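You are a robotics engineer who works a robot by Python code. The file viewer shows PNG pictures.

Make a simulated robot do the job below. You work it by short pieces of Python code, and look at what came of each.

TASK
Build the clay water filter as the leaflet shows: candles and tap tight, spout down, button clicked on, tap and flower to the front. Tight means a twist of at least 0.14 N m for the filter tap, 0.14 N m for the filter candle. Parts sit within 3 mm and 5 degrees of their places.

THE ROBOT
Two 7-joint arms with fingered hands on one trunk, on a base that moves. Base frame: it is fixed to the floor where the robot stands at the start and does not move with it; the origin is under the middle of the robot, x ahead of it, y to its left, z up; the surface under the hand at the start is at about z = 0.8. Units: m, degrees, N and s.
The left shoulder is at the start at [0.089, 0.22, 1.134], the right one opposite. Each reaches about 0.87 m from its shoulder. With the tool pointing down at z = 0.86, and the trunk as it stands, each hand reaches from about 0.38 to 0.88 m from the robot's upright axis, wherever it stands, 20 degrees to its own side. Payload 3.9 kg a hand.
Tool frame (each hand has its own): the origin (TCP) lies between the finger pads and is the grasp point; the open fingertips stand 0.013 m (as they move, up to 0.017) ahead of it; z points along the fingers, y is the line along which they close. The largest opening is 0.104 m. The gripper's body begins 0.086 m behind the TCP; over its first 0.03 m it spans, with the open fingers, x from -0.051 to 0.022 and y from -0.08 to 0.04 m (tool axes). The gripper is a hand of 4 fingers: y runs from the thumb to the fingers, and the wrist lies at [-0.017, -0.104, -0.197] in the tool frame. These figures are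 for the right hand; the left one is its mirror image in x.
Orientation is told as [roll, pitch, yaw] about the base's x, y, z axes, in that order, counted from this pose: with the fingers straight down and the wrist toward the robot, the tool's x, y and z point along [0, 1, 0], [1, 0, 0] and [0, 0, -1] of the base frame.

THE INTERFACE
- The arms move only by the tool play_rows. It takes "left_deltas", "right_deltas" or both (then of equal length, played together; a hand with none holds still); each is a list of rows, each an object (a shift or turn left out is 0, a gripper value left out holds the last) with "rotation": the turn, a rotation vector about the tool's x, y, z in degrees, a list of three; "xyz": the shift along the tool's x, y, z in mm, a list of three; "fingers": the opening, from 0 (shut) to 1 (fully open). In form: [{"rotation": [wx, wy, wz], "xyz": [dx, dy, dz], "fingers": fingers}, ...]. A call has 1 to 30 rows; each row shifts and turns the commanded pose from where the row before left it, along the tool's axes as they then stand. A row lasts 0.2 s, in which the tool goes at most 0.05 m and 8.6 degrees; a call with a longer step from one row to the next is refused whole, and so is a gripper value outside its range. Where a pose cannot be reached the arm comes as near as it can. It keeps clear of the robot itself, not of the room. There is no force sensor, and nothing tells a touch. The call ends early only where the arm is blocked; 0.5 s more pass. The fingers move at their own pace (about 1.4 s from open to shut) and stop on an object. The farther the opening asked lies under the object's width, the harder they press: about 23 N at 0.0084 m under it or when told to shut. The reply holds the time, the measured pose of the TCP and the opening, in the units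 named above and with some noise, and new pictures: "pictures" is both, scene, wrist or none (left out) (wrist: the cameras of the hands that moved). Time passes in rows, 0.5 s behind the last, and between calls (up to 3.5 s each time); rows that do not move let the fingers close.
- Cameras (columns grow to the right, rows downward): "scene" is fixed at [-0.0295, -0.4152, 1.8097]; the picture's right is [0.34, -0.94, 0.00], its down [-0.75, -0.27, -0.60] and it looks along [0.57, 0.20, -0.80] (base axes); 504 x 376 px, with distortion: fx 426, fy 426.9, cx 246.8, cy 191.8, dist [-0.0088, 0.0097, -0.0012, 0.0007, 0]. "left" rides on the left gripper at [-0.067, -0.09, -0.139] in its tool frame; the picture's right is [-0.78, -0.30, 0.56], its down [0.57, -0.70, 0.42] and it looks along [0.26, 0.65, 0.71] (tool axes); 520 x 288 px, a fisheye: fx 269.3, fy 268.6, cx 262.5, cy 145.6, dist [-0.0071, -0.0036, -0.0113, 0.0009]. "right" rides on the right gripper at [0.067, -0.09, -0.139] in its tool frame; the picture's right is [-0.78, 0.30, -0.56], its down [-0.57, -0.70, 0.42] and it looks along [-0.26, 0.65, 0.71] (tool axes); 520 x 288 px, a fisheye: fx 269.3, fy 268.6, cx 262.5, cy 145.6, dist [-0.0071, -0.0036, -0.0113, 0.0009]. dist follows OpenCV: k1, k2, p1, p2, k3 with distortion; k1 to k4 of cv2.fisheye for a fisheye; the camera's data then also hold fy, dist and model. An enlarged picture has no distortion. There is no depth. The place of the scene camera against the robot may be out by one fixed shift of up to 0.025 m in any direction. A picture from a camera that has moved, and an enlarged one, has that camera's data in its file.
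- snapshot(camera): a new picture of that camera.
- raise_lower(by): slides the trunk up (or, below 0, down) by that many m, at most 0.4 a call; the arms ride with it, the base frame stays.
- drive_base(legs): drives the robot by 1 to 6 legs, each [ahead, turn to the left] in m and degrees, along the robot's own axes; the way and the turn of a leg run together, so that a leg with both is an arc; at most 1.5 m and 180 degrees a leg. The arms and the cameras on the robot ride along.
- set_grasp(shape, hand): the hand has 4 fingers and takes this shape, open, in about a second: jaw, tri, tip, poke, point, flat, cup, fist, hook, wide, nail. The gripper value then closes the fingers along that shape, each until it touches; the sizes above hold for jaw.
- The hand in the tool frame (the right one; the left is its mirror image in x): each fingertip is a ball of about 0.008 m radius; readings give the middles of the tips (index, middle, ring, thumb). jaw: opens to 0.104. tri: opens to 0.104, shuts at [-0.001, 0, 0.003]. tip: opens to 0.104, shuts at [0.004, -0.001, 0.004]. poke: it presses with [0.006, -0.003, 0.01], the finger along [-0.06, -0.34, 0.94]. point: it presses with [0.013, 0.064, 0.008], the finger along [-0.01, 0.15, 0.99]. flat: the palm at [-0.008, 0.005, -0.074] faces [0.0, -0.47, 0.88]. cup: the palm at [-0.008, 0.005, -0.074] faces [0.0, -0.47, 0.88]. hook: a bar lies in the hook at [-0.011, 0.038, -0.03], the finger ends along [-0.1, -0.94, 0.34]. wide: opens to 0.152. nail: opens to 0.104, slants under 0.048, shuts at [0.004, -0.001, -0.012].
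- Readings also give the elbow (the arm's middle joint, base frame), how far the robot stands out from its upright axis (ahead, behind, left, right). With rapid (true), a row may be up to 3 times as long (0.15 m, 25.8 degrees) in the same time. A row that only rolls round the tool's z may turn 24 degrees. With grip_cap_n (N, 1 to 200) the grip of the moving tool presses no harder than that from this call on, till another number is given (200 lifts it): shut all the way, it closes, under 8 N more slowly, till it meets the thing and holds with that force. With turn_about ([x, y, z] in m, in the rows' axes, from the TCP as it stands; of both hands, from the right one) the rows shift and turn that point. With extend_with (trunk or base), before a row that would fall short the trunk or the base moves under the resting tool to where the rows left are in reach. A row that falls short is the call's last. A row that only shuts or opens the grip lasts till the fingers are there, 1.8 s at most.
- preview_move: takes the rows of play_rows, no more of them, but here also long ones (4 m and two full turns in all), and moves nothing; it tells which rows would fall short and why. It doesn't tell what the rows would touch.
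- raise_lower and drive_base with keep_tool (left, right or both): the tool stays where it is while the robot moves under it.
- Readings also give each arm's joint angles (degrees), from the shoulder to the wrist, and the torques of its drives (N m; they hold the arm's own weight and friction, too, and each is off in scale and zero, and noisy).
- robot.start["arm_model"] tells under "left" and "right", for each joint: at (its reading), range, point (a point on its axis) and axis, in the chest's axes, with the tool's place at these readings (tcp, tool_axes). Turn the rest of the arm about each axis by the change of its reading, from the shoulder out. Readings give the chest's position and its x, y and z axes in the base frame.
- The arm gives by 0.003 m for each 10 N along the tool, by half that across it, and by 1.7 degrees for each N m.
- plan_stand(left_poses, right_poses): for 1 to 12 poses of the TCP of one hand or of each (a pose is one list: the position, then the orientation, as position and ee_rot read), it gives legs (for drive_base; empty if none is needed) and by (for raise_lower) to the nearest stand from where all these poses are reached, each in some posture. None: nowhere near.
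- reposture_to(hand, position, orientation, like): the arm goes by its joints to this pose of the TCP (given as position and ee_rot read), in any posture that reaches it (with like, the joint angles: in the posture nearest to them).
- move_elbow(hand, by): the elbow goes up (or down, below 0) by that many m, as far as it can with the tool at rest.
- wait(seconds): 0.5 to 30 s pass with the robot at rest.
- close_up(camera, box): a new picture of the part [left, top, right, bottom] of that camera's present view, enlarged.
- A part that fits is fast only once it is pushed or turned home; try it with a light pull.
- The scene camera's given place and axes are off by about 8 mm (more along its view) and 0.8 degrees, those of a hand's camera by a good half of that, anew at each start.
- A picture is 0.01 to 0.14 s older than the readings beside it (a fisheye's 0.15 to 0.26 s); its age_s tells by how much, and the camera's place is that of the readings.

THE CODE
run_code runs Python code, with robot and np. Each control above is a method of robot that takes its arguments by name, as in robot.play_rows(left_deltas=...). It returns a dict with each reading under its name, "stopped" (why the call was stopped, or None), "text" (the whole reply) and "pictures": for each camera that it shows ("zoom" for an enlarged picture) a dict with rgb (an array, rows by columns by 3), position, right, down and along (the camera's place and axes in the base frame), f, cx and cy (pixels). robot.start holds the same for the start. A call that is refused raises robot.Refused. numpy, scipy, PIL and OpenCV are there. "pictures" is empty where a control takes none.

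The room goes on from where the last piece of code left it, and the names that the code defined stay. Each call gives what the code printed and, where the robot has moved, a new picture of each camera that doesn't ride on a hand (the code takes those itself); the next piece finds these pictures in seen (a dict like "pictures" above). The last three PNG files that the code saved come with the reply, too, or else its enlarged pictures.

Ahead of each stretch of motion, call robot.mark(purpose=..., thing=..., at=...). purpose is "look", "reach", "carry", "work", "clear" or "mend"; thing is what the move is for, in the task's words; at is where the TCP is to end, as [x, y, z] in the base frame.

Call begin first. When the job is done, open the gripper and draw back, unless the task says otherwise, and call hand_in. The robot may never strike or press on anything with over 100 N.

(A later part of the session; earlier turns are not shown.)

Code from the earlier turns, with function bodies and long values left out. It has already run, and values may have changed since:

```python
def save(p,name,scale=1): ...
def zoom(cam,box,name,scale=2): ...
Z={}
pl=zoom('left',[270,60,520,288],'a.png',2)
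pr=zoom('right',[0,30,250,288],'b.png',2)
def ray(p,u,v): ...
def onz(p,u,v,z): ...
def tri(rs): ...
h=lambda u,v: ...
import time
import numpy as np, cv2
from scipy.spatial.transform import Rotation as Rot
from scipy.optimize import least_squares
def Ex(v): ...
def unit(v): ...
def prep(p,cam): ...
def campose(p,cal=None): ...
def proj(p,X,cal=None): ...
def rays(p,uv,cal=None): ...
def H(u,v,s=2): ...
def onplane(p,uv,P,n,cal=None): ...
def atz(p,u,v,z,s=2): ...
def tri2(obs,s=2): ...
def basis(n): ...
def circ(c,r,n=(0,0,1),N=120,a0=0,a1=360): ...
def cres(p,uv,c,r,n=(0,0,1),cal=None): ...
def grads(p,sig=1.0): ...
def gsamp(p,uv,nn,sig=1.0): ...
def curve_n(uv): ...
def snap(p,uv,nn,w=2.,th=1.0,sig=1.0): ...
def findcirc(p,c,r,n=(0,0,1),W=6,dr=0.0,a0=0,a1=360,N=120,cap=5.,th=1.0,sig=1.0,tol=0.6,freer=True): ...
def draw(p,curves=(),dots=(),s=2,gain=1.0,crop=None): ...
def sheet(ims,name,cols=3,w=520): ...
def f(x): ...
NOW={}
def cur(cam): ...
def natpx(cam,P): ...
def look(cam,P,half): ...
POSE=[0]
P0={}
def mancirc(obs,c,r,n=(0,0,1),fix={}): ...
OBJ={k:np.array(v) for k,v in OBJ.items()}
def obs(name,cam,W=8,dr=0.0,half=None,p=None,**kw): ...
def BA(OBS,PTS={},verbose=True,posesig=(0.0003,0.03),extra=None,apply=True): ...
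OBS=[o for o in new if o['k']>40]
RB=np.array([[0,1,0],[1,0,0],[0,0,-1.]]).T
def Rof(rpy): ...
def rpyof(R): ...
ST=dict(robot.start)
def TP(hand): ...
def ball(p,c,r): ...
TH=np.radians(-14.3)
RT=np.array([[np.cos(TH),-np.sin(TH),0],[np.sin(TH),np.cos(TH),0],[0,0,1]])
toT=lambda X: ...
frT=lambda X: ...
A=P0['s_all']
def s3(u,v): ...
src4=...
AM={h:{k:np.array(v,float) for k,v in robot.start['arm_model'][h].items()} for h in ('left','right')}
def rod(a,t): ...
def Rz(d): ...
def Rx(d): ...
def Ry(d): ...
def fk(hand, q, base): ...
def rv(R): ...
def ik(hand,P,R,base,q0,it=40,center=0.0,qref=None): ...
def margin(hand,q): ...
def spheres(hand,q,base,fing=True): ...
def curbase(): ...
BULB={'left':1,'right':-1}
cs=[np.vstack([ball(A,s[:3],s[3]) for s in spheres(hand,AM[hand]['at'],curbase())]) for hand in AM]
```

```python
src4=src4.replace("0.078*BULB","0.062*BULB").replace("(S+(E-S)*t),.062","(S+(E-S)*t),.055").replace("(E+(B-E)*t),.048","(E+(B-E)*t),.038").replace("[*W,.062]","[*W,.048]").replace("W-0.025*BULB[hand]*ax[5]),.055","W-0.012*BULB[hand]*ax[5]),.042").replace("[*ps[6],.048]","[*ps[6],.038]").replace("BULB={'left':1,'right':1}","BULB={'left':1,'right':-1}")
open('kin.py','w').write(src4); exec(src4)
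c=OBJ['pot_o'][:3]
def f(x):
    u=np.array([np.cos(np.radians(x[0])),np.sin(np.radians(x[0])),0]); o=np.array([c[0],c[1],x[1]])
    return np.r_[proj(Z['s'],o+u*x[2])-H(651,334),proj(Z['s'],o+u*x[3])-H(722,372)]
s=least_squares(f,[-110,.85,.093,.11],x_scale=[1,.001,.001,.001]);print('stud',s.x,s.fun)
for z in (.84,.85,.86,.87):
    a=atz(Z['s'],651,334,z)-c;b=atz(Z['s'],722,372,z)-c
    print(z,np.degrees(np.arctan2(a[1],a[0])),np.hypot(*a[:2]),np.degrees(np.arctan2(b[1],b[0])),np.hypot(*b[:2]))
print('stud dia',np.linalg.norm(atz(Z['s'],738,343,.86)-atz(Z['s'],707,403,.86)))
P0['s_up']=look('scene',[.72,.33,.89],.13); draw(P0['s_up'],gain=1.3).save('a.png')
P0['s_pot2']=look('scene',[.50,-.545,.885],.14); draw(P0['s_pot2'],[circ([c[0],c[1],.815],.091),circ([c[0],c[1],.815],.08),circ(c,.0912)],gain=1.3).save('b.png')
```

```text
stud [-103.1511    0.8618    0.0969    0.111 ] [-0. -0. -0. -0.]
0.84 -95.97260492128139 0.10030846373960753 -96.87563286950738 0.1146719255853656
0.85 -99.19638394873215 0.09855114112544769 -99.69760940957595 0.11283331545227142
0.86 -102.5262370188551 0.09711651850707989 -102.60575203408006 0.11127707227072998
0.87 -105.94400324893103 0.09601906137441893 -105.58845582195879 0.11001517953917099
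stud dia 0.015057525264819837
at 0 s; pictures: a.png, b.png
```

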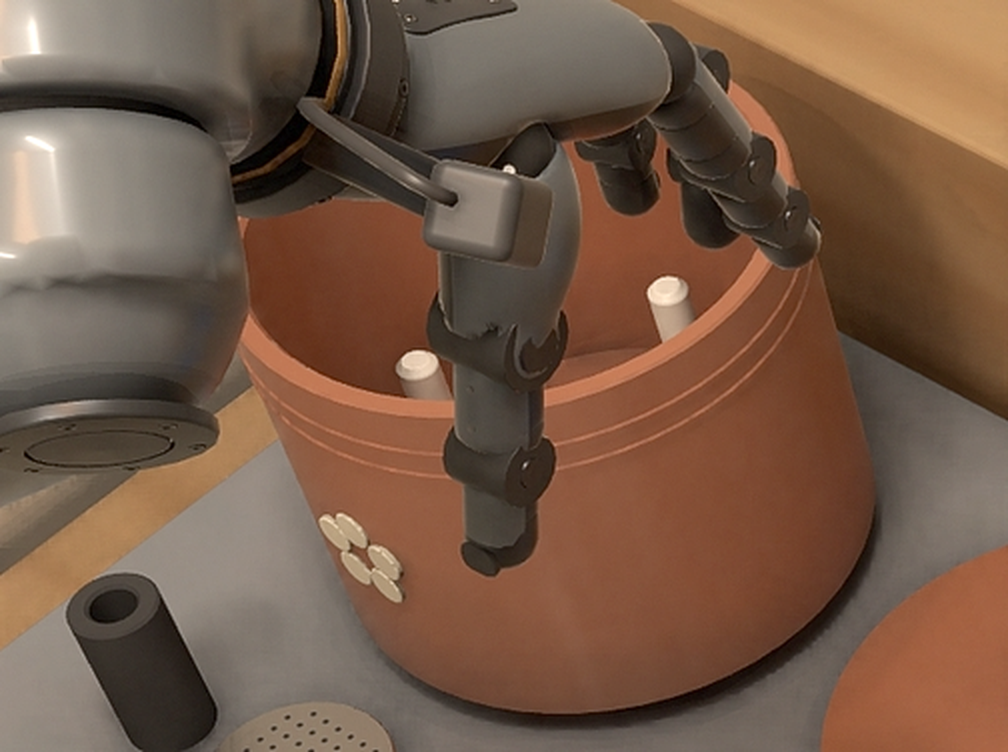

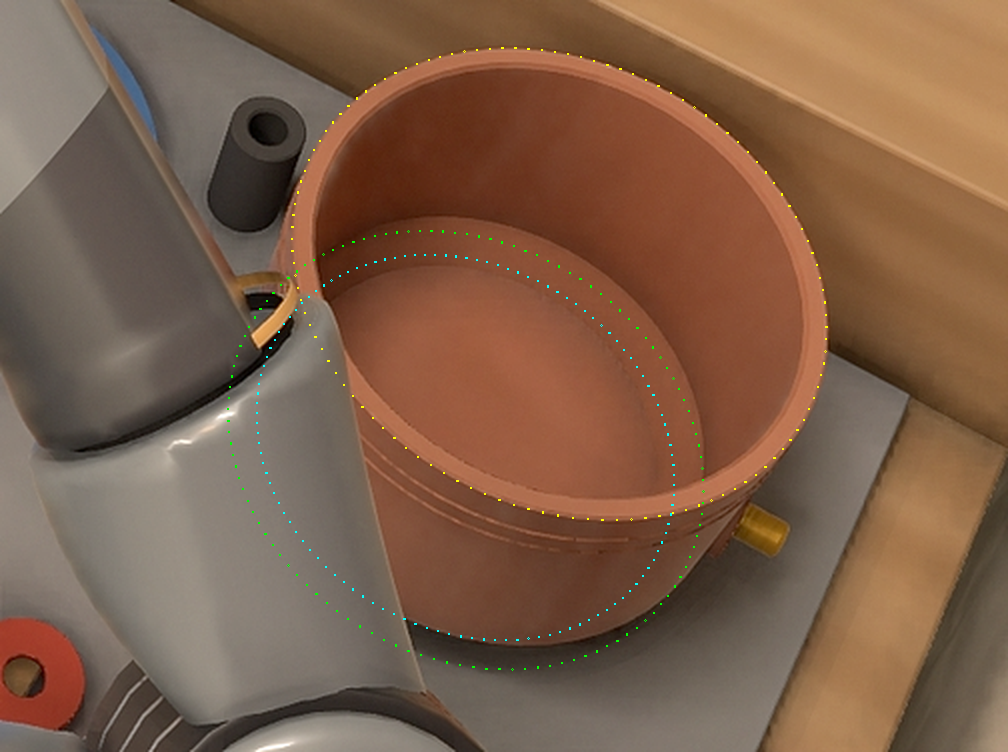

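```python
def vline(p,a,b,s):
    o,d1=rays(p,H(*a,s));_,d2=rays(p,H(*b,s)); n=unit(np.cross(d1,d2)); return n,n@o
n1,d1=vline(A,(1512,935),(1265,1128),3); n2,d2=vline(pr,(822,710),(1040,848),2)
print(n1,n2)
for z in (.5,1.): print(toT(np.r_[np.linalg.solve([n1[:2],n2[:2]],[d1-n1[2]*z,d2-n2[2]*z]),z]))
U=P0['s_up']
print('upper rim',mancirc([(U,[(300,384),(400,413),(600,385),(700,330),(780,230),(740,92),(245,335)]),(P0['l_stand'],[])][:1],[.72,.33,.96],.091,fix={3:.0915}))
for z in (.94,.95,.96,.97):
    x,e=mancirc([(U,[(300,384),(400,413),(600,385),(700,330),(740,92),(245,335)])],[.72,.33,z],.091,fix={2:z}); print(x,toT(x[:3]),e)
P0['r_up']=prep(robot.close_up(camera='right',box=[0,0,120,60])['pictures']['zoom'],'right')
draw(P0['r_up'],[circ([.735,.315,.96],.0915)],gain=1.2).save('a.png')
```

```text
[0.6196 0.7849 0.0027] [-0.991   0.1334  0.0051]
[ 0.5381 -0.5944  0.5   ]
[ 0.541  -0.5972  1.    ]
upper rim (array([0.7356, 0.3209, 0.951 , 0.0915]), np.float64(0.55))
[0.7453 0.3305 0.94   0.0926] [0.6406 0.5043 0.94  ] 0.56
[0.7365 0.3219 0.95   0.0915] [0.6341 0.4938 0.95  ] 0.56
[0.7276 0.3133 0.96   0.0905] [0.6277 0.4833 0.96  ] 0.56
[0.7188 0.3047 0.97   0.0894] [0.6213 0.4728 0.97  ] 0.56
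at 0 s; pictures: a.png
```

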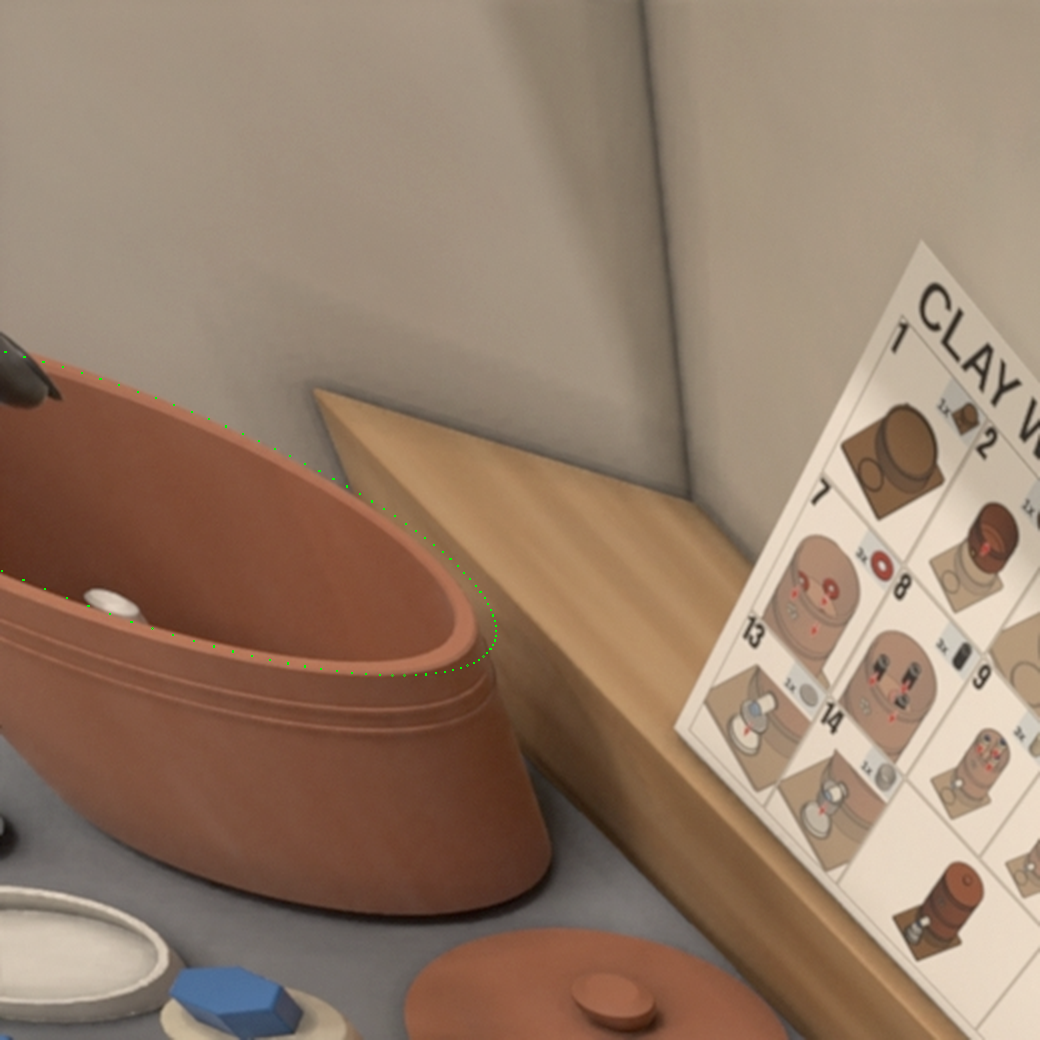

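```python
OBJ['up_o']=np.array([.733,.319,.954,.091])
o1=obs('up_o','scene',p=U,W=6); P0['r_up']['pose']=0
x,e=mancirc([(P0['r_up'],[(100,374),(300,462),(420,555),(478,630),(380,674),(200,646),(20,597)])],[.72,.33,.954],.091,fix={2:.954}); print(x,e)
o2=findcirc(P0['r_up'],x[:3],x[3],W=3); o2['name']='up_o'; print(o2['k'],o2['c'],o2['r'])
OBS+= [o1,o2]; BA(OBS)
src5=r'''
def baseT(a,b,hd,z): 
    p=frT([a,b,0]); return np.array([p[0],p[1],hd+np.degrees(TH),z])
def RyawT(y): return RT@Rz(y)@RB
def envclear(S):
    X=toT(S[:,:3]); r=S[:,3]
    d=[X[:,1]+.59-r,.66-X[:,1]-r,.955-X[:,0]-r]
    def box(lo,hi): return np.linalg.norm(np.maximum(np.maximum(np.array(lo)-X,X-np.array(hi)),0),axis=1)-r
    d.append(box([.745,-1,0],[1,1,.945])); d.append(box([.41,-1,0],[1,1,.815]))
    n=np.array([-.866,0,.5]); dl=(X-[.768,0,.95])@n
    db=np.maximum(np.maximum(-.035-X[:,1],X[:,1]-.37),0); dz=np.maximum((X-[.768,0,.95])@np.array([.5,0,.866])-.30,0)
    d.append(np.sqrt(np.maximum(dl,0)**2+db**2+dz**2)-r)
    return float(np.min(d))
def pairclear(A_,B_): return float((np.linalg.norm(A_[:,None,:3]-B_[None,:,:3],axis=2)-A_[:,None,3]-B_[None,:,3]).min())
def torso(S,base):
    X=(S[3:,:3]-[base[0],base[1],base[3]])@Rz(base[2])
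    return float((np.linalg.norm(np.maximum(np.maximum(np.array([-.15,-.14,-.8])-X,X-np.array([.13,.14,.12])),0),axis=1)-S[3:,3]).min())
def rimpose(cT,phi,al,be,inside=False,rm=.0875,depth=.022):
    u=np.array([np.cos(np.radians(phi)),np.sin(np.radians(phi)),0])
    R=RyawT(phi if inside else phi+180)@Rx(al)@Ry(be)
    return frT(np.array(cT)+u*rm-[0,0,depth]),R
'''
open('kin2.py','w').write(src5); exec(src5)
P,R=rimpose([.626,-.403,.954],-45,15,0); print(toT(P),toT(P+R@[-.017,-.104,-.197]))
P,R=rimpose([.626,-.403,.954],-45,0,20); print(toT(P),toT(P+R@[-.017,-.104,-.197]))
```

```text
up_o scene [0.7329 0.317  0.954 ] 0.0923 49 0.24 f 1896.4
[0.7297 0.3296 0.954  0.0962] 1.75
63 [0.7297 0.3293 0.954 ] 0.09651611966045953
scene [-4.8 -7.8 20.8] [ 0.24  0.13 -0.14] +- [3.3 2.7 8.4] [0.07 0.14 0.17]
left [-2.2  0.8 -0.2] [-0.11  0.16 -0.39] +- [2.4 2.2 2. ] [0.13 0.12 0.16]
right [1.7 2.  0.3] [-0.26 -0.06  0.17] +- [2.4 2.2 2. ] [0.13 0.11 0.15]
gasket [0.4898 0.0656 0.8308 0.0149] [2.2 2.8 5.2 0.2]
lid [0.6902 0.1026 0.83   0.0914] [3.5 3.2 5.3 1. ]
pot_o [ 0.5063 -0.544   0.9565  0.0909] [2.7 5.3 4.  1. ]
ring [ 0.4787 -0.0855  0.8326  0.0405] [2.1 2.1 5.2 0.4]
stand_o [ 0.6088 -0.1189  0.8915  0.0881] [2.8 2.2 4.6 1. ]
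strainer [ 0.5536 -0.3168  0.8332  0.0903] [2.5 3.2 5.2 1. ]
up_o [0.7177 0.3029 0.9693 0.0907] [4.  5.  3.9 1. ]
w1 [ 0.3902 -0.2652  0.8306  0.0217] [2.2 2.8 5.2 0.2]
w2 [ 0.3721 -0.3294  0.8304  0.0217] [2.4 3.3 5.2 0.2]
worst [(1.18, 'ring', 'scene', 0), (1.09, 'ring', 'right', 0), (0.97, 'up_o', 'right', 0), (0.7, 'ring', 'left', 0), (0.61, 'stand_o', 'scene', 0), (0.55, 'stand_o', 'right', 0)]
pose corr [0.1 0.1]
[ 0.6879 -0.4649  0.932 ] [ 0.7349 -0.4878  1.1492]
[ 0.6879 -0.4649  0.932 ] [ 0.8204 -0.4795  1.1113]
at 0 s; pictures: none, as the robot has not moved
```

```python
Q0={h:AM[h]['at'].copy() for h in AM}
def path_low(s):
    c0=np.array([.626,-.403,.956]);c1=np.array([.62,.036,1.025])
    c=c0+(c1-c0)*s; c[2]=[.956,1.06,1.06,1.025][int(round(s*3))]
    return c,-91*s
def evalarm(hand,phi,al,be,bases,path,inside=False):
    q=Q0[hand];out=[]
    for s,b in zip((0,1/3,2/3,1),bases):
        c,d=path(s); P,R=rimpose(c,phi+d,al,be,inside)
        W=P+R@[-.017*(1 if hand=='right' else -1),-.104,-.197]
        Sh=Rz(b[2])@AM[hand]['point'][1]+[b[0],b[1],b[3]]
        D=np.linalg.norm(W-Sh)
        if D>.63: return None
        q,e=ik(hand,P,R,b,q,it=30,center=.3)
        if e>1e-3: return None
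        S=spheres(hand,q,b); out.append((q,S,margin(hand,q),envclear(S),torso(S,b),D))
    return out
t0=time.time()
res=[]
for a in (0,.07):
  for h0,h1 in [(14.3,14.3),(0,0),(-15,-15),(-25,-25),(-15,0),(-25,0)]:
    b0=[a*np.cos(np.radians(h0)),a*np.sin(np.radians(h0))]
    bases=[baseT(*b0,h0+(h1-h0)*s,1.122) for s in (0,1/3,2/3,1)]
    ok={}
    for hand,phis in (('right',(-45,-60,-75)),('left',(135,120,105))):
        ok[hand]=[]
        for phi in phis:
            for al in (15,):
                for be in (0,15,30):
                    o=evalarm(hand,phi,al,be*(-1 if hand=='right' else 1),bases,path_low)
                    if o: ok[hand].append((phi,be,round(min(x[2] for x in o)),round(min(x[3] for x in o),3),round(min(x[4] for x in o),2),round(max(x[5] for x in o),2)))
    print(a,h0,h1,'\n R',ok['right'],'\n L',ok['left'])
print(time.time()-t0)
```

```text
0 14.3 14.3 
 R [(-75, 15, 13, -0.008, 0.19, np.float64(0.6))] 
 L []
0 0 0 
 R [(-75, 30, 16, -0.024, 0.15, np.float64(0.6))] 
 L []
0 -15 -15 
 R [] 
 L [(135, 0, 11, 0.114, 0.11, np.float64(0.63)), (120, 15, 15, 0.106, 0.11, np.float64(0.62)), (120, 30, 24, 0.109, 0.11, np.float64(0.61)), (105, 15, 8, 0.091, 0.11, np.float64(0.63)), (105, 30, 13, 0.085, 0.12, np.float64(0.6))]
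0 -25 -25 
 R [] 
 L [(135, 0, 12, 0.114, 0.14, np.float64(0.59)), (135, 15, 25, 0.126, 0.13, np.float64(0.59)), (135, 30, 27, 0.133, 0.12, np.float64(0.6)), (120, 0, 8, 0.098, 0.14, np.float64(0.59)), (120, 15, 16, 0.106, 0.14, np.float64(0.58)), (120, 30, 28, 0.109, 0.14, np.float64(0.57)), (105, 0, 7, 0.089, 0.14, np.float64(0.61)), (105, 15, 10, 0.091, 0.14, np.float64(0.58)), (105, 30, 16, 0.085, 0.14, np.float64(0.57))]
0 -15 0 
 R [] 
 L [(120, 30, 20, 0.109, 0.11, np.float64(0.62))]
0 -25 0 
 R [] 
 L [(135, 15, 19, 0.126, 0.13, np.float64(0.62)), (135, 30, 27, 0.133, 0.12, np.float64(0.6)), (120, 30, 20, 0.109, 0.14, np.float64(0.62))]
0.07 14.3 14.3 
 R [(-45, 0, 6, 0.02, 0.2, np.float64(0.61)), (-45, 15, 2, -0.008, 0.15, np.float64(0.6)), (-45, 30, 4, -0.032, 0.13, np.float64(0.6)), (-60, 0, 6, 0.012, 0.18, np.float64(0.61)), (-60, 15, 5, -0.01, 0.14, np.float64(0.59)), (-75, 0, 4, 0.005, 0.14, np.float64(0.59))] 
 L []
0.07 0 0 
 R [(-45, 15, 4, -0.008, 0.19, np.float64(0.62)), (-45, 30, 5, -0.033, 0.17, np.float64(0.61)), (-60, 0, 4, 0.012, 0.19, np.float64(0.63)), (-60, 15, 7, -0.01, 0.18, np.float64(0.6)), (-60, 30, 7, -0.03, 0.17, np.float64(0.58)), (-75, 0, 4, 0.005, 0.18, np.float64(0.61)), (-75, 15, 11, -0.008, 0.17, np.float64(0.57)), (-75, 30, 5, -0.024, 0.15, np.float64(0.55))] 
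 L [(105, 30, 11, 0.085, 0.08, np.float64(0.62))]
0.07 -15 -15 
 R [(-60, 30, 17, -0.03, 0.13, np.float64(0.62)), (-75, 15, 16, -0.008, 0.13, np.float64(0.61)), (-75, 30, 15, -0.024, 0.11, np.float64(0.58))] 
 L [(135, 0, 15, 0.114, 0.12, np.float64(0.57)), (135, 15, 27, 0.126, 0.12, np.float64(0.58)), (135, 30, 19, 0.133, 0.11, np.float64(0.59)), (120, 0, 11, 0.098, 0.13, np.float64(0.58)), (120, 15, 19, 0.106, 0.12, np.float64(0.57)), (120, 30, 29, 0.109, 0.12, np.float64(0.56)), (105, 0, 8, 0.089, 0.13, np.float64(0.59)), (105, 15, 13, 0.091, 0.13, np.float64(0.57)), (105, 30, 19, 0.085, 0.13, np.float64(0.55))]
0.07 -25 -25 
 R [(-75, 30, 19, -0.024, 0.09, np.float64(0.61))] 
 L [(135, 0, 16, 0.114, 0.15, np.float64(0.52)), (135, 15, 24, 0.126, 0.14, np.float64(0.53)), (135, 30, 12, 0.133, 0.13, np.float64(0.55)), (120, 0, 11, 0.098, 0.15, np.float64(0.53)), (120, 15, 22, 0.106, 0.15, np.float64(0.52)), (120, 30, 20, 0.109, 0.15, np.float64(0.52)), (105, 0, 7, 0.089, 0.15, np.float64(0.54)), (105, 15, 14, 0.091, 0.16, np.float64(0.52)), (105, 30, 22, 0.085, 0.16, np.float64(0.51))]
0.07 -15 0 
 R [(-60, 30, 11, -0.03, 0.16, np.float64(0.62)), (-75, 15, 16, -0.008, 0.16, np.float64(0.61)), (-75, 30, 10, -0.024, 0.14, np.float64(0.58))] 
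 L [(135, 0, 13, 0.114, 0.12, np.float64(0.59)), (135, 15, 24, 0.126, 0.12, np.float64(0.58)), (135, 30, 24, 0.133, 0.11, np.float64(0.59)), (120, 0, 8, 0.098, 0.13, np.float64(0.61)), (120, 15, 17, 0.106, 0.12, np.float64(0.58)), (120, 30, 26, 0.109, 0.12, np.float64(0.56)), (105, 0, 6, 0.089, 0.13, np.float64(0.63)), (105, 15, 10, 0.091, 0.13, np.float64(0.6)), (105, 30, 16, 0.085, 0.13, np.float64(0.59))]
0.07 -25 0 
 R [(-75, 30, 14, -0.024, 0.13, np.float64(0.61))] 
 L [(135, 0, 12, 0.114, 0.15, np.float64(0.59)), (135, 15, 23, 0.126, 0.14, np.float64(0.55)), (135, 30, 20, 0.133, 0.13, np.float64(0.55)), (120, 0, 8, 0.098, 0.15, np.float64(0.61)), (120, 15, 16, 0.106, 0.15, np.float64(0.58)), (120, 30, 25, 0.109, 0.15, np.float64(0.56)), (105, 0, 6, 0.089, 0.14, np.float64(0.63)), (105, 15, 10, 0.091, 0.16, np.float64(0.61)), (105, 30, 15, 0.085, 0.16, np.float64(0.59))]
1.9012513160705566
at 0 s; pictures: none, as the robot has not moved
```

```python
from scipy.optimize import differential_evolution
def score2(x,inside,path,verbose=False,insideL=False):
    phi,dphi,alR,beR,alL,beL,a,b,hd,z=x
    bases=[baseT(a,b,hd,z)]*4
    r=evalarm('right',phi,alR,beR,bases,path,inside)
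    if r is None: return 10
    l=evalarm('left',phi+180+dphi,alL,beL,bases,path,insideL)
    if l is None: return 5
    mj=min(o[2] for o in r+l); ec=min(o[3] for o in r+l); tc=min(o[4] for o in r+l); D=max(o[5] for o in r+l)
    pc=min(pairclear(p[1],q[1]) for p,q in zip(r,l))
    if verbose: print('joint',mj,'env',ec,'torso',tc,'D',D,'pair',pc); print(np.array([o[0] for o in r]));print(np.array([o[0] for o in l]))
    return -min(mj/15,ec/.04,tc/.03,(.64-D)/.035,pc/.03,1.2)+0.003*(abs(beR)+abs(beL))+.004*abs(dphi)+.003*(abs(alR)+abs(alL))
t0=time.time()
for inside,ph in ((True,(-70,30)),(False,(-80,-10))):
    s=differential_evolution(score2,[ph,(-15,15),(-18,18),(-30,30),(-18,18),(-30,30),(0,.11),(-.04,0.0),(-30,5),(1.0,1.3)],args=(inside,path_low),maxiter=30,popsize=7,seed=1,polish=False,tol=0)
    print(inside,s.x,s.fun); score2(s.x,inside,path_low,True); print(time.time()-t0)
```

```text
True [ -5.7654 -11.6637  15.8635  -9.5693  -7.8407 -13.3657   0.0694  -0.0236 -12.1888   1.2782] -0.7609611849646559
joint 14.213008775313753 env 0.04766485628552688 torso 0.0840470496911308 D 0.592818540570224 pair 0.036298891317670036
[[  57.7799   39.4366  -57.7849   64.649    52.3924  -67.8033   26.2457]
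 [  67.1403   37.4072  -59.1932   78.4288   52.0387  -94.4002   68.521 ]
 [  83.2592   31.4771  -78.365    81.6614   74.4286 -100.7018  115.6261]
 [  90.8901   13.0345  -85.2632   72.1579   93.7887 -100.787   156.2999]]
[[ 58.6639   2.5126 -80.0939  76.7039  11.0416 -66.9552  97.6137]
 [ 58.3672  50.6505 -69.9753 120.5765  41.9817 -48.2289  59.9777]
 [ 60.163   74.22   -63.3178 112.1843 117.3766 -45.3445 -25.9931]
 [ 53.6627  64.3698 -51.5877  77.652  127.1868 -87.9538 -72.857 ]]
73.0870475769043
False [-68.3559   0.7167  16.676   10.5816   5.4087  -4.4681   0.1051  -0.039   -5.1206   1.235 ] -0.4742498352651235
joint 8.827803088033349 env 0.026822415432622697 torso 0.10857958826390768 D 0.6104484427344892 pair 0.0675680065506731
[[  54.7197   50.1673  -40.5762   57.9322   85.672  -105.7842  -97.8353]
 [  51.2435   65.3014  -36.9934   98.4704  102.4925  -95.3603  -39.7641]
 [  54.5849   63.5454  -46.312   122.8422   89.6107  -78.239    15.3949]
 [  66.0011   39.1497  -67.4558  123.6493   60.0696  -79.875    74.2169]]
[[  68.622     7.2613  -69.0152   77.8649   59.4861  -59.7849   20.8549]
 [  72.2143   30.5118  -55.8493   89.0141   93.7408  -75.1173  -23.7431]
 [  73.7565   38.1032  -54.7636   77.4312  110.1957  -93.824   -66.9744]
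 [  77.5286   41.8914  -66.7708   67.3349  113.999  -106.1722 -107.5734]]
103.12389922142029
at 0 s; pictures: none, as the robot has not moved
```

```python
def Rh(rho):
    # tool z along +a ; rho=0: tool y up (fingers on top), positive = clockwise seen from the robot
    return RT@np.array([[0,1,0],[0,0,1],[1,0,0.]]).T@Rz(rho)
print(np.linalg.det(Rh(0)))
rng=np.random.default_rng(0)
def rollrange(hand,P,b,nseed=5):
    best=(0,)
    for k in range(nseed):
        r0=rng.choice(np.arange(0,360,15)); q=Q0[hand]+rng.normal(0,1,7)*[15,15,25,10,60,60,60]
        q,e=ik(hand,P,Rh(r0),b,q,it=50,center=.3)
        def good(q,e):
            if e>1e-3: return False
            S=spheres(hand,q,b); return margin(hand,q)>4 and envclear(S)>.01 and torso(S,b)>.01
        if not good(q,e): continue
        ends=[]
        for sg in (-1,1):
            qq=q.copy(); r=r0
            while abs(r-r0)<400:
                q2,e=ik(hand,P,Rh(r+sg*15),b,qq,it=15,center=.3)
                if not good(q2,e) or np.abs(q2-qq).max()>45: break
                qq=q2;r+=sg*15
            ends.append((r,qq))
        if ends[1][0]-ends[0][0]>best[0]: best=(ends[1][0]-ends[0][0],ends[0][0],ends[1][0],np.round(ends[0][1]),np.round(ends[1][1]))
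    return best
for a,hd in [(0,14.3),(0,0),(.06,0),(-.08,0)]:
    for z in (.95,1.122,1.25):
        print(a,hd,z,rollrange('right',frT([.475,.036,.925]),baseT(a,0,hd,z),8))
```

```text
0.9999999999999999
0 14.3 0.95 (0,)
0 14.3 1.122 (np.int64(150), np.int64(240), np.int64(390), array([  8.,  48., -58., 140., -34., -59., -46.]), array([   1.,   16.,  -51.,   96., -111.,  -90.,  133.]))
0 14.3 1.25 (np.int64(255), np.int64(135), np.int64(390), array([   8.,   10.,  -63.,   95.,  -52., -105., -133.]), array([   4.,   11.,  -54.,   69., -110., -100.,  152.]))
0 0 0.95 (np.int64(120), np.int64(-75), np.int64(45), array([ 39.,  47., -63., 140., -36., -54.,   5.]), array([ 29.,   6., -62., 104., -89., -96., 117.]))
0 0 1.122 (np.int64(300), np.int64(90), np.int64(390), array([ 129.,  -15., -126.,  107.,   87., -105.,  -95.]), array([  13.,   10.,  -63.,   86., -105.,  -90.,  134.]))
0 0 1.25 (np.int64(285), np.int64(105), np.int64(390), array([  96.,  -15., -133.,   91.,   67., -110.,  -85.]), array([  13.,    3.,  -65.,   58., -106.,  -98.,  155.]))
0.06 0 0.95 (np.int64(90), np.int64(-45), np.int64(45), array([ 15.,  32., -61., 137., -74., -47.,  31.]), array([  35.,    9.,  -73.,  110.,  -88., -109.,  112.]))
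0.06 0 1.122 (np.int64(195), np.int64(180), np.int64(375), array([  20.,   10.,  -75.,  125.,  -33., -107., -111.]), array([  10.,   18.,  -70.,   96., -111.,  -88.,  119.]))
0.06 0 1.25 (0,)
-0.08 0 0.95 (np.int64(390), np.int64(-330), np.int64(60), array([ 150.,   -9., -141.,  117.,   65., -106., -151.]), array([ 34.,  -2., -52.,  91., -83., -94., 134.]))
-0.08 0 1.122 (np.int64(345), np.int64(-285), np.int64(60), array([ 117.,  -13., -137.,   94.,   72., -110., -115.]), array([ 27.,   1., -62.,  72., -83., -99., 160.]))
-0.08 0 1.25 (np.int64(270), np.int64(120), np.int64(390), array([  79.,    3., -119.,   83.,   34., -108.,  -96.]), array([ 25.,  -1., -63.,  44., -98., -96., 161.]))
at 0 s; pictures: none, as the robot has not moved
```

```python
src6=r'''
from scipy.spatial.transform import Slerp
from scipy.interpolate import PchipInterpolator
MX=np.diag([-1.,1,1])
def _on(M):
    u,_,v=np.linalg.svd(M); return u@v
MR={'right':_on(np.array([[-0.77625,0.296,-0.55655],[-0.5722,-0.70145,0.425],[-0.26455,0.64835,0.7139]]).T)}
MR['left']=MX@MR['right']@np.diag([-1.,1,1])
MP={'right':np.array([.0673,-.0896,-.1394]),'left':np.array([-.0673,-.0896,-.1394])}
def toolof(p):
    R=p['R0']@MR[p['cam']].T; return p['p0']-R@MP[p['cam']],R
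def tool(hand): return toolof(cur(hand))
def upd(r,show=True):
    for k,v in r.items():
        if k not in('pictures',): ST[k]=v
    NOW.pop('left',None);NOW.pop('right',None);POSE[0]+=1
    if r.get('stopped'): print('STOPPED',r['stopped'])
def status(hand):
    P,R=tool(hand); Pc,Rc=CMD[hand]; Pm,Rm=TP(hand)
    LOG.append((hand,POSE[0],P,R,Pc,Rc,Pm,Rm,np.array(ST[hand+'_joint angles']),np.array(ST[hand+'_joint torques']),curbase()))
    print(hand,'t',ST['t'],'T',toT(P),'err(mm,T)',np.round(toT(P-Pc)*1000,1),'rot(T)',np.round(toT(np.degrees(rv(R@Rc.T))),2),'open',ST[hand+'_opening'],'\n   q',ST[hand+'_joint angles'],'tau',ST[hand+'_joint torques'],'elbow',np.round(toT(ST[hand+'_elbow']),2),'chest',ST['chest position'][2])
def mkpath(start,ways,v=.04,w=7.,n=None,ease=True,minrows=2):
    # ways: list of (P,R); smooth path through them; v m/row, w deg/row at peak
    K=[start]+list(ways); Ps=np.array([k[0] for k in K]); Rs=Rot.from_matrix([k[1] for k in K])
    d=np.array([max(np.linalg.norm(Ps[i+1]-Ps[i])/v,np.degrees((Rs[i].inv()*Rs[i+1]).magnitude())/w,1e-3) for i in range(len(K)-1)])
    s=np.r_[0,np.cumsum(d)]; fP=PchipInterpolator(s,Ps) if len(K)>2 else (lambda t:Ps[0]+np.outer(t/s[-1],Ps[1]-Ps[0])); fR=Slerp(s,Rs)
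    N=n or max(minrows,int(np.ceil(s[-1]+(2 if ease else 0))))
    while True:
        sp=np.ones(N)
        if ease and N>=4: sp[[0,-1]]=.35; sp[[1,-2]]=.75
        t=np.clip(np.cumsum(sp)/sp.sum()*s[-1],0,s[-1]); out=list(zip(fP(t),fR(t).as_matrix()))
        pr=[start]+out
        if all(np.linalg.norm(b[0]-a[0])<.0495 and np.degrees(np.linalg.norm(rv(a[1].T@b[1])))<8.5 for a,b in zip(pr,pr[1:])): return out
        N+=1
def torows(start,poses,fingers=None):
    rows=[];P,R=start
    for i,(p,r) in enumerate(poses):
        row={'xyz':[round(float(x),3) for x in R.T@(p-P)*1000],'rotation':[round(float(x),4) for x in np.degrees(rv(R.T@r))]}
        f=fingers.get(i,fingers.get(i-len(poses))) if isinstance(fingers,dict) else (fingers if i==0 else None)
        if f is not None: row['fingers']=float(f)
        rows.append(row);P,R=p,r
    return rows
def simulate(hand,poses,q=None,base=None,other=True,show=True):
    q=np.array(ST[hand+'_joint angles']) if q is None else q; b=curbase() if base is None else base; o='left' if hand=='right' else 'right'
    So=spheres(o,np.array(ST[o+'_joint angles']),b); out=[]
    for P,R in poses:
        q,e=ik(hand,P,R,b,q,it=15,center=.05); S=spheres(hand,q,b); out.append((e,margin(hand,q),envclear(S),torso(S,b),pairclear(S,So)))
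    out=np.array(out)
    if show: print('sim',hand,'rows',len(poses),'ikerr %.4f margin %.0f env %.3f torso %.3f other %.3f'%(out[:,0].max(),*out[:,1:].min(0)),np.round(q))
    return q
def preview(hand,poses):
    k=int(np.ceil(len(poses)/30)); ps_=poses[::-1][::k][::-1]
    r=robot.preview_move(**{hand+'_deltas':torows(CMD[hand],ps_)}); print('preview:',r['text'].split('fingertips at')[0][:900]); return r
def play(right=None,left=None,fr=None,fl=None,quiet=False,**kw):
    D={h:(p,f) for h,p,f in(('right',right,fr),('left',left,fl)) if p is not None}
    N=max(len(p) for p,f in D.values()); rows={}
    for h,(p,f) in D.items():
        rows[h]=torows(CMD[h],p,f)+[{'xyz':[0,0,0]}]*(N-len(p)); D[h]=(list(p)+[p[-1]]*(N-len(p)),f)
    for i in range(0,N,30):
        r=robot.play_rows(**{h+'_deltas':rows[h][i:i+30] for h in rows},**kw); upd(r)
        for h in D: CMD[h]=D[h][0][min(i+30,N)-1]
        if r.get('stopped'): print(r['text'][:700]); break
    if not quiet:
        for h in D: status(h)
    return r
def go(hand,ways,f=None,v=.04,w=7.,n=None,ease=True,**kw):
    if isinstance(ways,tuple): ways=[ways]
    return play(**{hand:mkpath(CMD[hand],ways,v,w,n,ease),'f'+hand[0]:f},**kw)
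def grip(hand,f,**kw):
    r=robot.play_rows(**{hand+'_deltas':[{'fingers':float(f)}]},**kw); upd(r); status(hand); print('   tips',ST[hand+'_fingertips']); return r
def mark(purpose,thing,P): robot.mark(purpose=purpose,thing=thing,at=[round(float(x),4) for x in P])
def up(pose,dz): return (pose[0]+np.array([0,0,dz]),pose[1])
def shT(pose,d): return (pose[0]+frT(d),pose[1])
'''
open('mot.py','w').write(src6); exec(src6)
LOG=[]
CMD={h:(tool(h)[0],RB.copy()) for h in('left','right')}
for h_ in CMD: status(h_)
cT=toT(OBJ['pot_o'][:3]); print(cT)
G=rimpose(cT,152,20,0,True,rm=.087,depth=.045)
hov=up(G,.095)
mid=((CMD['right'][0]+hov[0])/2+[0,0,.02],RyawT(83)@Rx(10))
pth=mkpath(CMD['right'],[mid,hov],w=8)
q=simulate('right',pth); q=simulate('right',[G],q)
sT=toT(OBJ['stand_o'][:3])
car=[rimpose([cT[0],cT[1],cT[2]+.11],152,20,0,True,.087,.045),rimpose([.62,-.2,cT[2]+.11],110,20,0,True,.087,.045),rimpose([sT[0],sT[1],cT[2]+.10],61,20,0,True,.087,.045),rimpose([sT[0],sT[1],cT[2]+.07],61,20,0,True,.087,.045)]
for c_ in car: q=simulate('right',[c_],q)
preview('right',pth+[G]+car);
```

```text
left t 0.0 T [0.4923 0.2353 1.1277] err(mm,T) [0. 0. 0.] rot(T) [-0.02  0.03  0.04] open 0.1036 
   q [64.9, 46.3, -27.7, 122.5, 57.0, -115.2, 63.7] tau [16.95, 5.25, 7.36, 1.04, -1.02, 0.44, 0.04] elbow [0.24 0.44 1.09] chest 1.1222
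right t 0.0 T [ 0.5893 -0.1455  1.164 ] err(mm,T) [0. 0. 0.] rot(T) [-0.01 -0.04  0.04] open 0.1036 
   q [52.3, 80.2, -12.4, 119.4, 79.8, -97.5, 45.6] tau [10.98, 7.62, 7.23, -2.07, -1.06, 0.46, 0.08] elbow [ 0.32 -0.41  1.15] chest 1.1222
[ 0.625  -0.4021  0.9565]
sim right rows 20 ikerr 0.0000 margin 7 env 0.080 torso 0.228 other 0.225 [  33.  101.  -22.  101.  119. -106. -119.]
sim right rows 1 ikerr 0.0000 margin 21 env 0.076 torso 0.240 other 0.332 [  25.   99.  -27.  104.  113.  -94. -121.]
sim right rows 1 ikerr 0.0000 margin 7 env 0.081 torso 0.236 other 0.332 [  35.  101.  -21.  100.  119. -108. -118.]
sim right rows 1 ikerr 0.0000 margin 14 env 0.167 torso 0.212 other 0.238 [  61.   69.  -36.  101.  105. -101.  -48.]
sim right rows 1 ikerr 0.0000 margin 27 env 0.100 torso 0.158 other 0.104 [ 84.  34. -55.  68.  82. -88.   2.]
sim right rows 1 ikerr 0.0000 margin 30 env 0.085 torso 0.159 other 0.105 [ 81.  34. -57.  69.  81. -85.   3.]
preview: every row is in reach
right
at 0 s; pictures: scene
```

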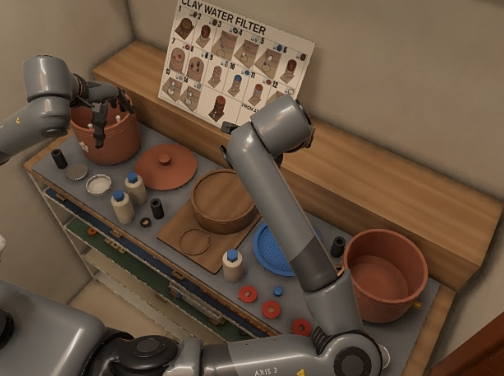

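```python
mark('reach','lower pot',G[0])
go('right',[mid],f=0.36,w=8)
p=cur('right'); save(p,'a.png',2)
P1={}
P1['stand']=look('right',OBJ['stand_o'][:3],.13)
draw(P1['stand'],[circ(OBJ[k][:3],OBJ[k][3]) for k in OBJ]).save('b.png')
```

```text
right t 2.9 T [ 0.569  -0.2541  1.1044] err(mm,T) [ 0.2 -0.7 -0.8] rot(T) [ 0.04 -0.04 -0.05] open 0.0362 
   q [38.7, 85.4, -3.1, 99.0, 114.9, -102.5, -36.9] tau [10.3, 11.4, 7.73, -0.47, -0.34, 0.31, 0.08] elbow [ 0.29 -0.44  1.14] chest 1.1242
at 3 s; pictures: scene, a.png, b.png
```

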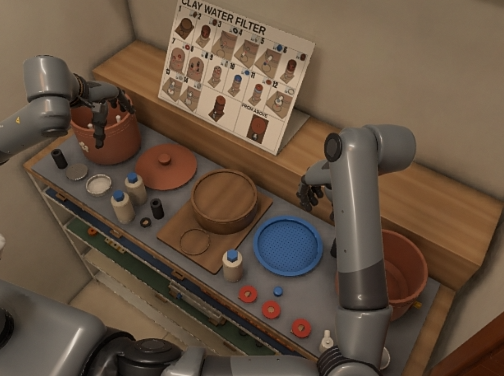

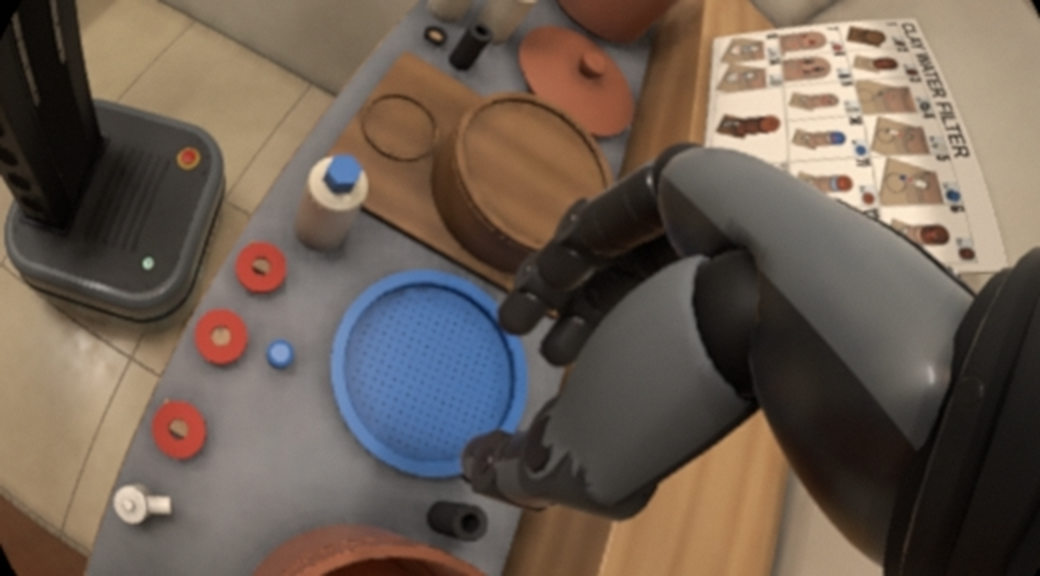

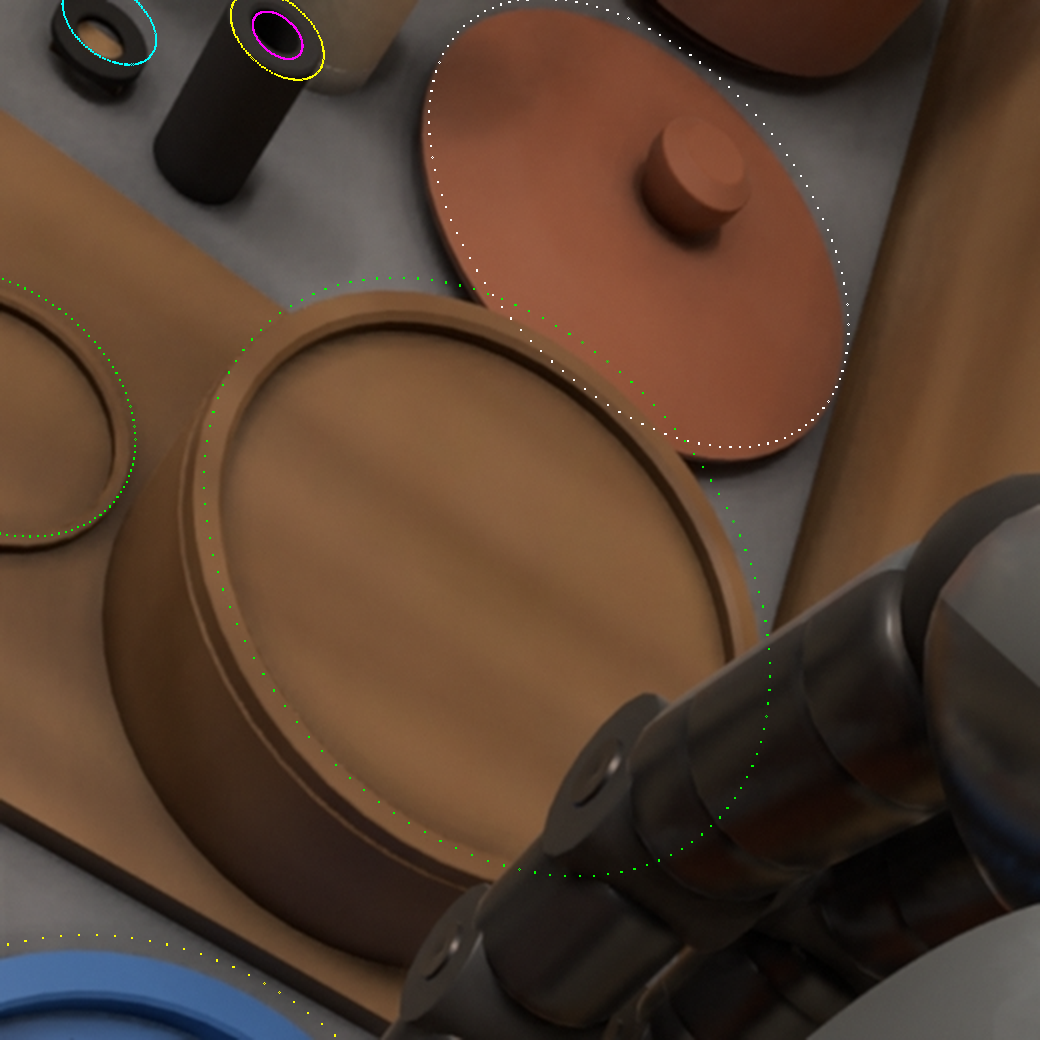

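```python
for k in ['stand_o','lid','ring','gasket','strainer','w1','w2']: OBJ[k][2]-=.006
new=[obs(n,'right',W=12,half=max(OBJ[n][3]*1.3,.05)) for n in ['stand_o','lid','ring','strainer','w1','w2']]
new+=[obs(n,'scene',W=12) for n in ['stand_o','strainer']]
sheet([draw(o['p'],dots=[o['uv']],s=1.5) for o in new],'a.png',3,500)
OBS+=new; BA(OBS)
```

```text
stand_o right [ 0.6093 -0.1193  0.8855] 0.0891 89 0.22 f 1088.8
lid right [0.6916 0.1034 0.824 ] 0.0922 96 0.19 f 1432.6
ring right [ 0.4777 -0.0881  0.8266] 0.0404 54 0.28 f 1939.9
strainer right [ 0.5533 -0.32    0.8272] 0.0914 102 0.18 f 948.2
w1 right [ 0.3881 -0.2679  0.8246] 0.022 109 0.23 f 1816.5
w2 right [ 0.3697 -0.3327  0.8244] 0.022 112 0.23 f 1568.6
stand_o scene [ 0.613  -0.1168  0.8855] 0.0885 111 0.24 f 1852.0
strainer scene [ 0.5571 -0.3161  0.8272] 0.0907 119 0.22 f 1787.3
scene [-2.2 -2.5 10.7] [ 0.43  0.1  -0.31] +- [2.2 1.8 4. ] [0.05 0.11 0.14]
left [-2.4  2.5 -1.1] [-0.05  0.05 -0.51] +- [2.  1.9 1.8] [0.12 0.09 0.13]
right [ 3.9  4.4 -0.5] [-0.03 -0.07  0.11] +- [1.2 1.2 1.7] [0.1  0.08 0.14]
gasket [0.4897 0.0667 0.8251 0.0151] [1.5 2.2 3.3 0.1]
lid [0.6922 0.1043 0.8258 0.0924] [1.7 2.3 3.3 0.5]
pot_o [ 0.5073 -0.5505  0.9531  0.0921] [0.8 1.2 2.8 0.5]
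ring [ 0.4788 -0.0865  0.8265  0.0411] [1.1 1.5 3.2 0.2]
stand_o [ 0.6102 -0.1198  0.8875  0.0892] [1.  1.2 3.  0.4]
strainer [ 0.555  -0.3204  0.8283  0.0914] [0.5 0.6 3.2 0.5]
up_o [0.7188 0.3073 0.9668 0.0921] [2.4 3.4 2.9 0.5]
w1 [ 0.3895 -0.2686  0.8253  0.022 ] [1.  0.9 3.2 0.1]
w2 [ 0.3713 -0.3337  0.825   0.022 ] [1.1 0.9 3.2 0.1]
worst [(1.72, 'ring', 'right', 0), (1.32, 'ring', 'right', 1), (1.02, 'up_o', 'right', 0), (0.97, 'ring', 'left', 0), (0.81, 'stand_o', 'right', 0), (0.75, 'lid', 'right', 0)]
pose corr [0.1 1.1 1.1]
at 3 s; pictures: a.png
```

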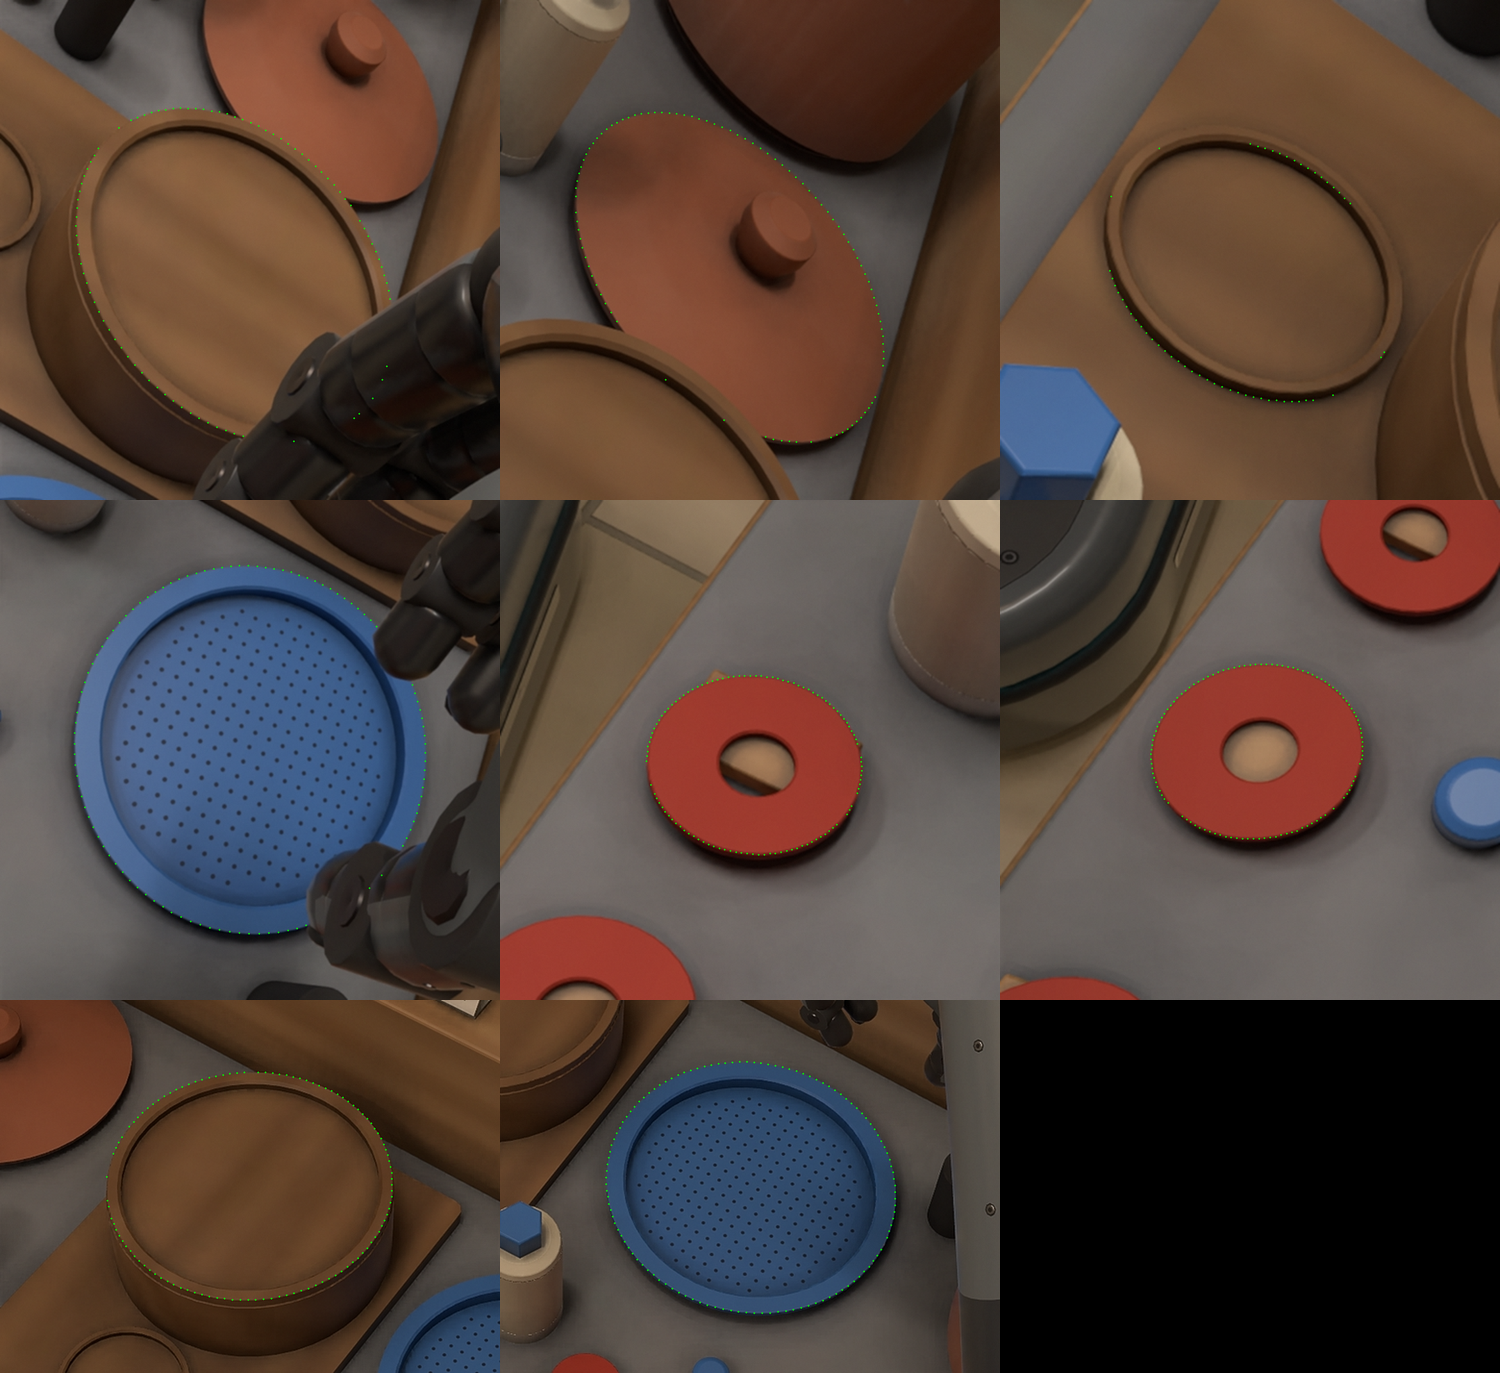

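```python
OBS=[o for o in OBS if o['name']!='ring']; BA(OBS)
P1['tap']=look('right',frT([.445,-.39,.85]),.04); P1['tap_s']=look('scene',frT([.445,-.39,.85]),.04)
P,R=tool('right')
P1['hand_s']=look('scene',P+[0,0,.03],.06); P1['hand_r']=look('right',P+R@[0,0,-.02],.07)
tips=P+np.array(ST['right_fingertips'])@R.T; print(ST['right_fingertips'])
sheet([draw(P1['tap']),draw(P1['tap_s'])],'a.png',2,750)
draw(P1['hand_s'],[ball(P1['hand_s'],t,.008) for t in tips],gain=2).save('b.png')
draw(P1['hand_r'],[ball(P1['hand_r'],t,.008) for t in tips],gain=2).save('c.png')
```

```text
scene [-7.  -2.7  9. ] [ 0.38  0.32 -0.28] +- [2.2 1.8 4. ] [0.06 0.11 0.14]
left [-2.5  2.6  0.2] [-0.12  0.07 -0.45] +- [2.  1.9 1.8] [0.12 0.1  0.13]
right [ 2.3  2.5 -0.1] [-0.27  0.01  0.09] +- [1.2 1.2 1.7] [0.1  0.08 0.14]
gasket [0.4899 0.0678 0.8232 0.0151] [1.5 2.2 3.2 0.1]
lid [0.6934 0.1054 0.8229 0.0927] [1.7 2.3 3.2 0.5]
pot_o [ 0.5068 -0.5507  0.9516  0.0926] [0.8 1.2 2.7 0.5]
stand_o [ 0.6106 -0.119   0.8855  0.0894] [1.  1.2 2.9 0.4]
strainer [ 0.555  -0.3201  0.8262  0.0917] [0.5 0.6 3.2 0.5]
up_o [0.7209 0.3097 0.9637 0.0923] [2.4 3.4 2.8 0.5]
w1 [ 0.389  -0.2677  0.8227  0.0221] [1.  0.9 3.2 0.1]
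w2 [ 0.3706 -0.3329  0.8227  0.0221] [1.1 0.9 3.2 0.1]
worst [(0.57, 'up_o', 'right', 0), (0.5, 'up_o', 'scene', 0), (0.44, 'stand_o', 'right', 1), (0.4, 'stand_o', 'scene', 0), (0.38, 'lid', 'scene', 0), (0.37, 'stand_o', 'right', 0)]
pose corr [0.1 0.8 0.7]
[[0.0086, 0.0262, 0.0045], [-0.0111, 0.0262, 0.004], [-0.032, 0.0268, 0.0009], [0.0006, -0.0267, 0.003]]
at 3 s; pictures: a.png, b.png, c.png
```

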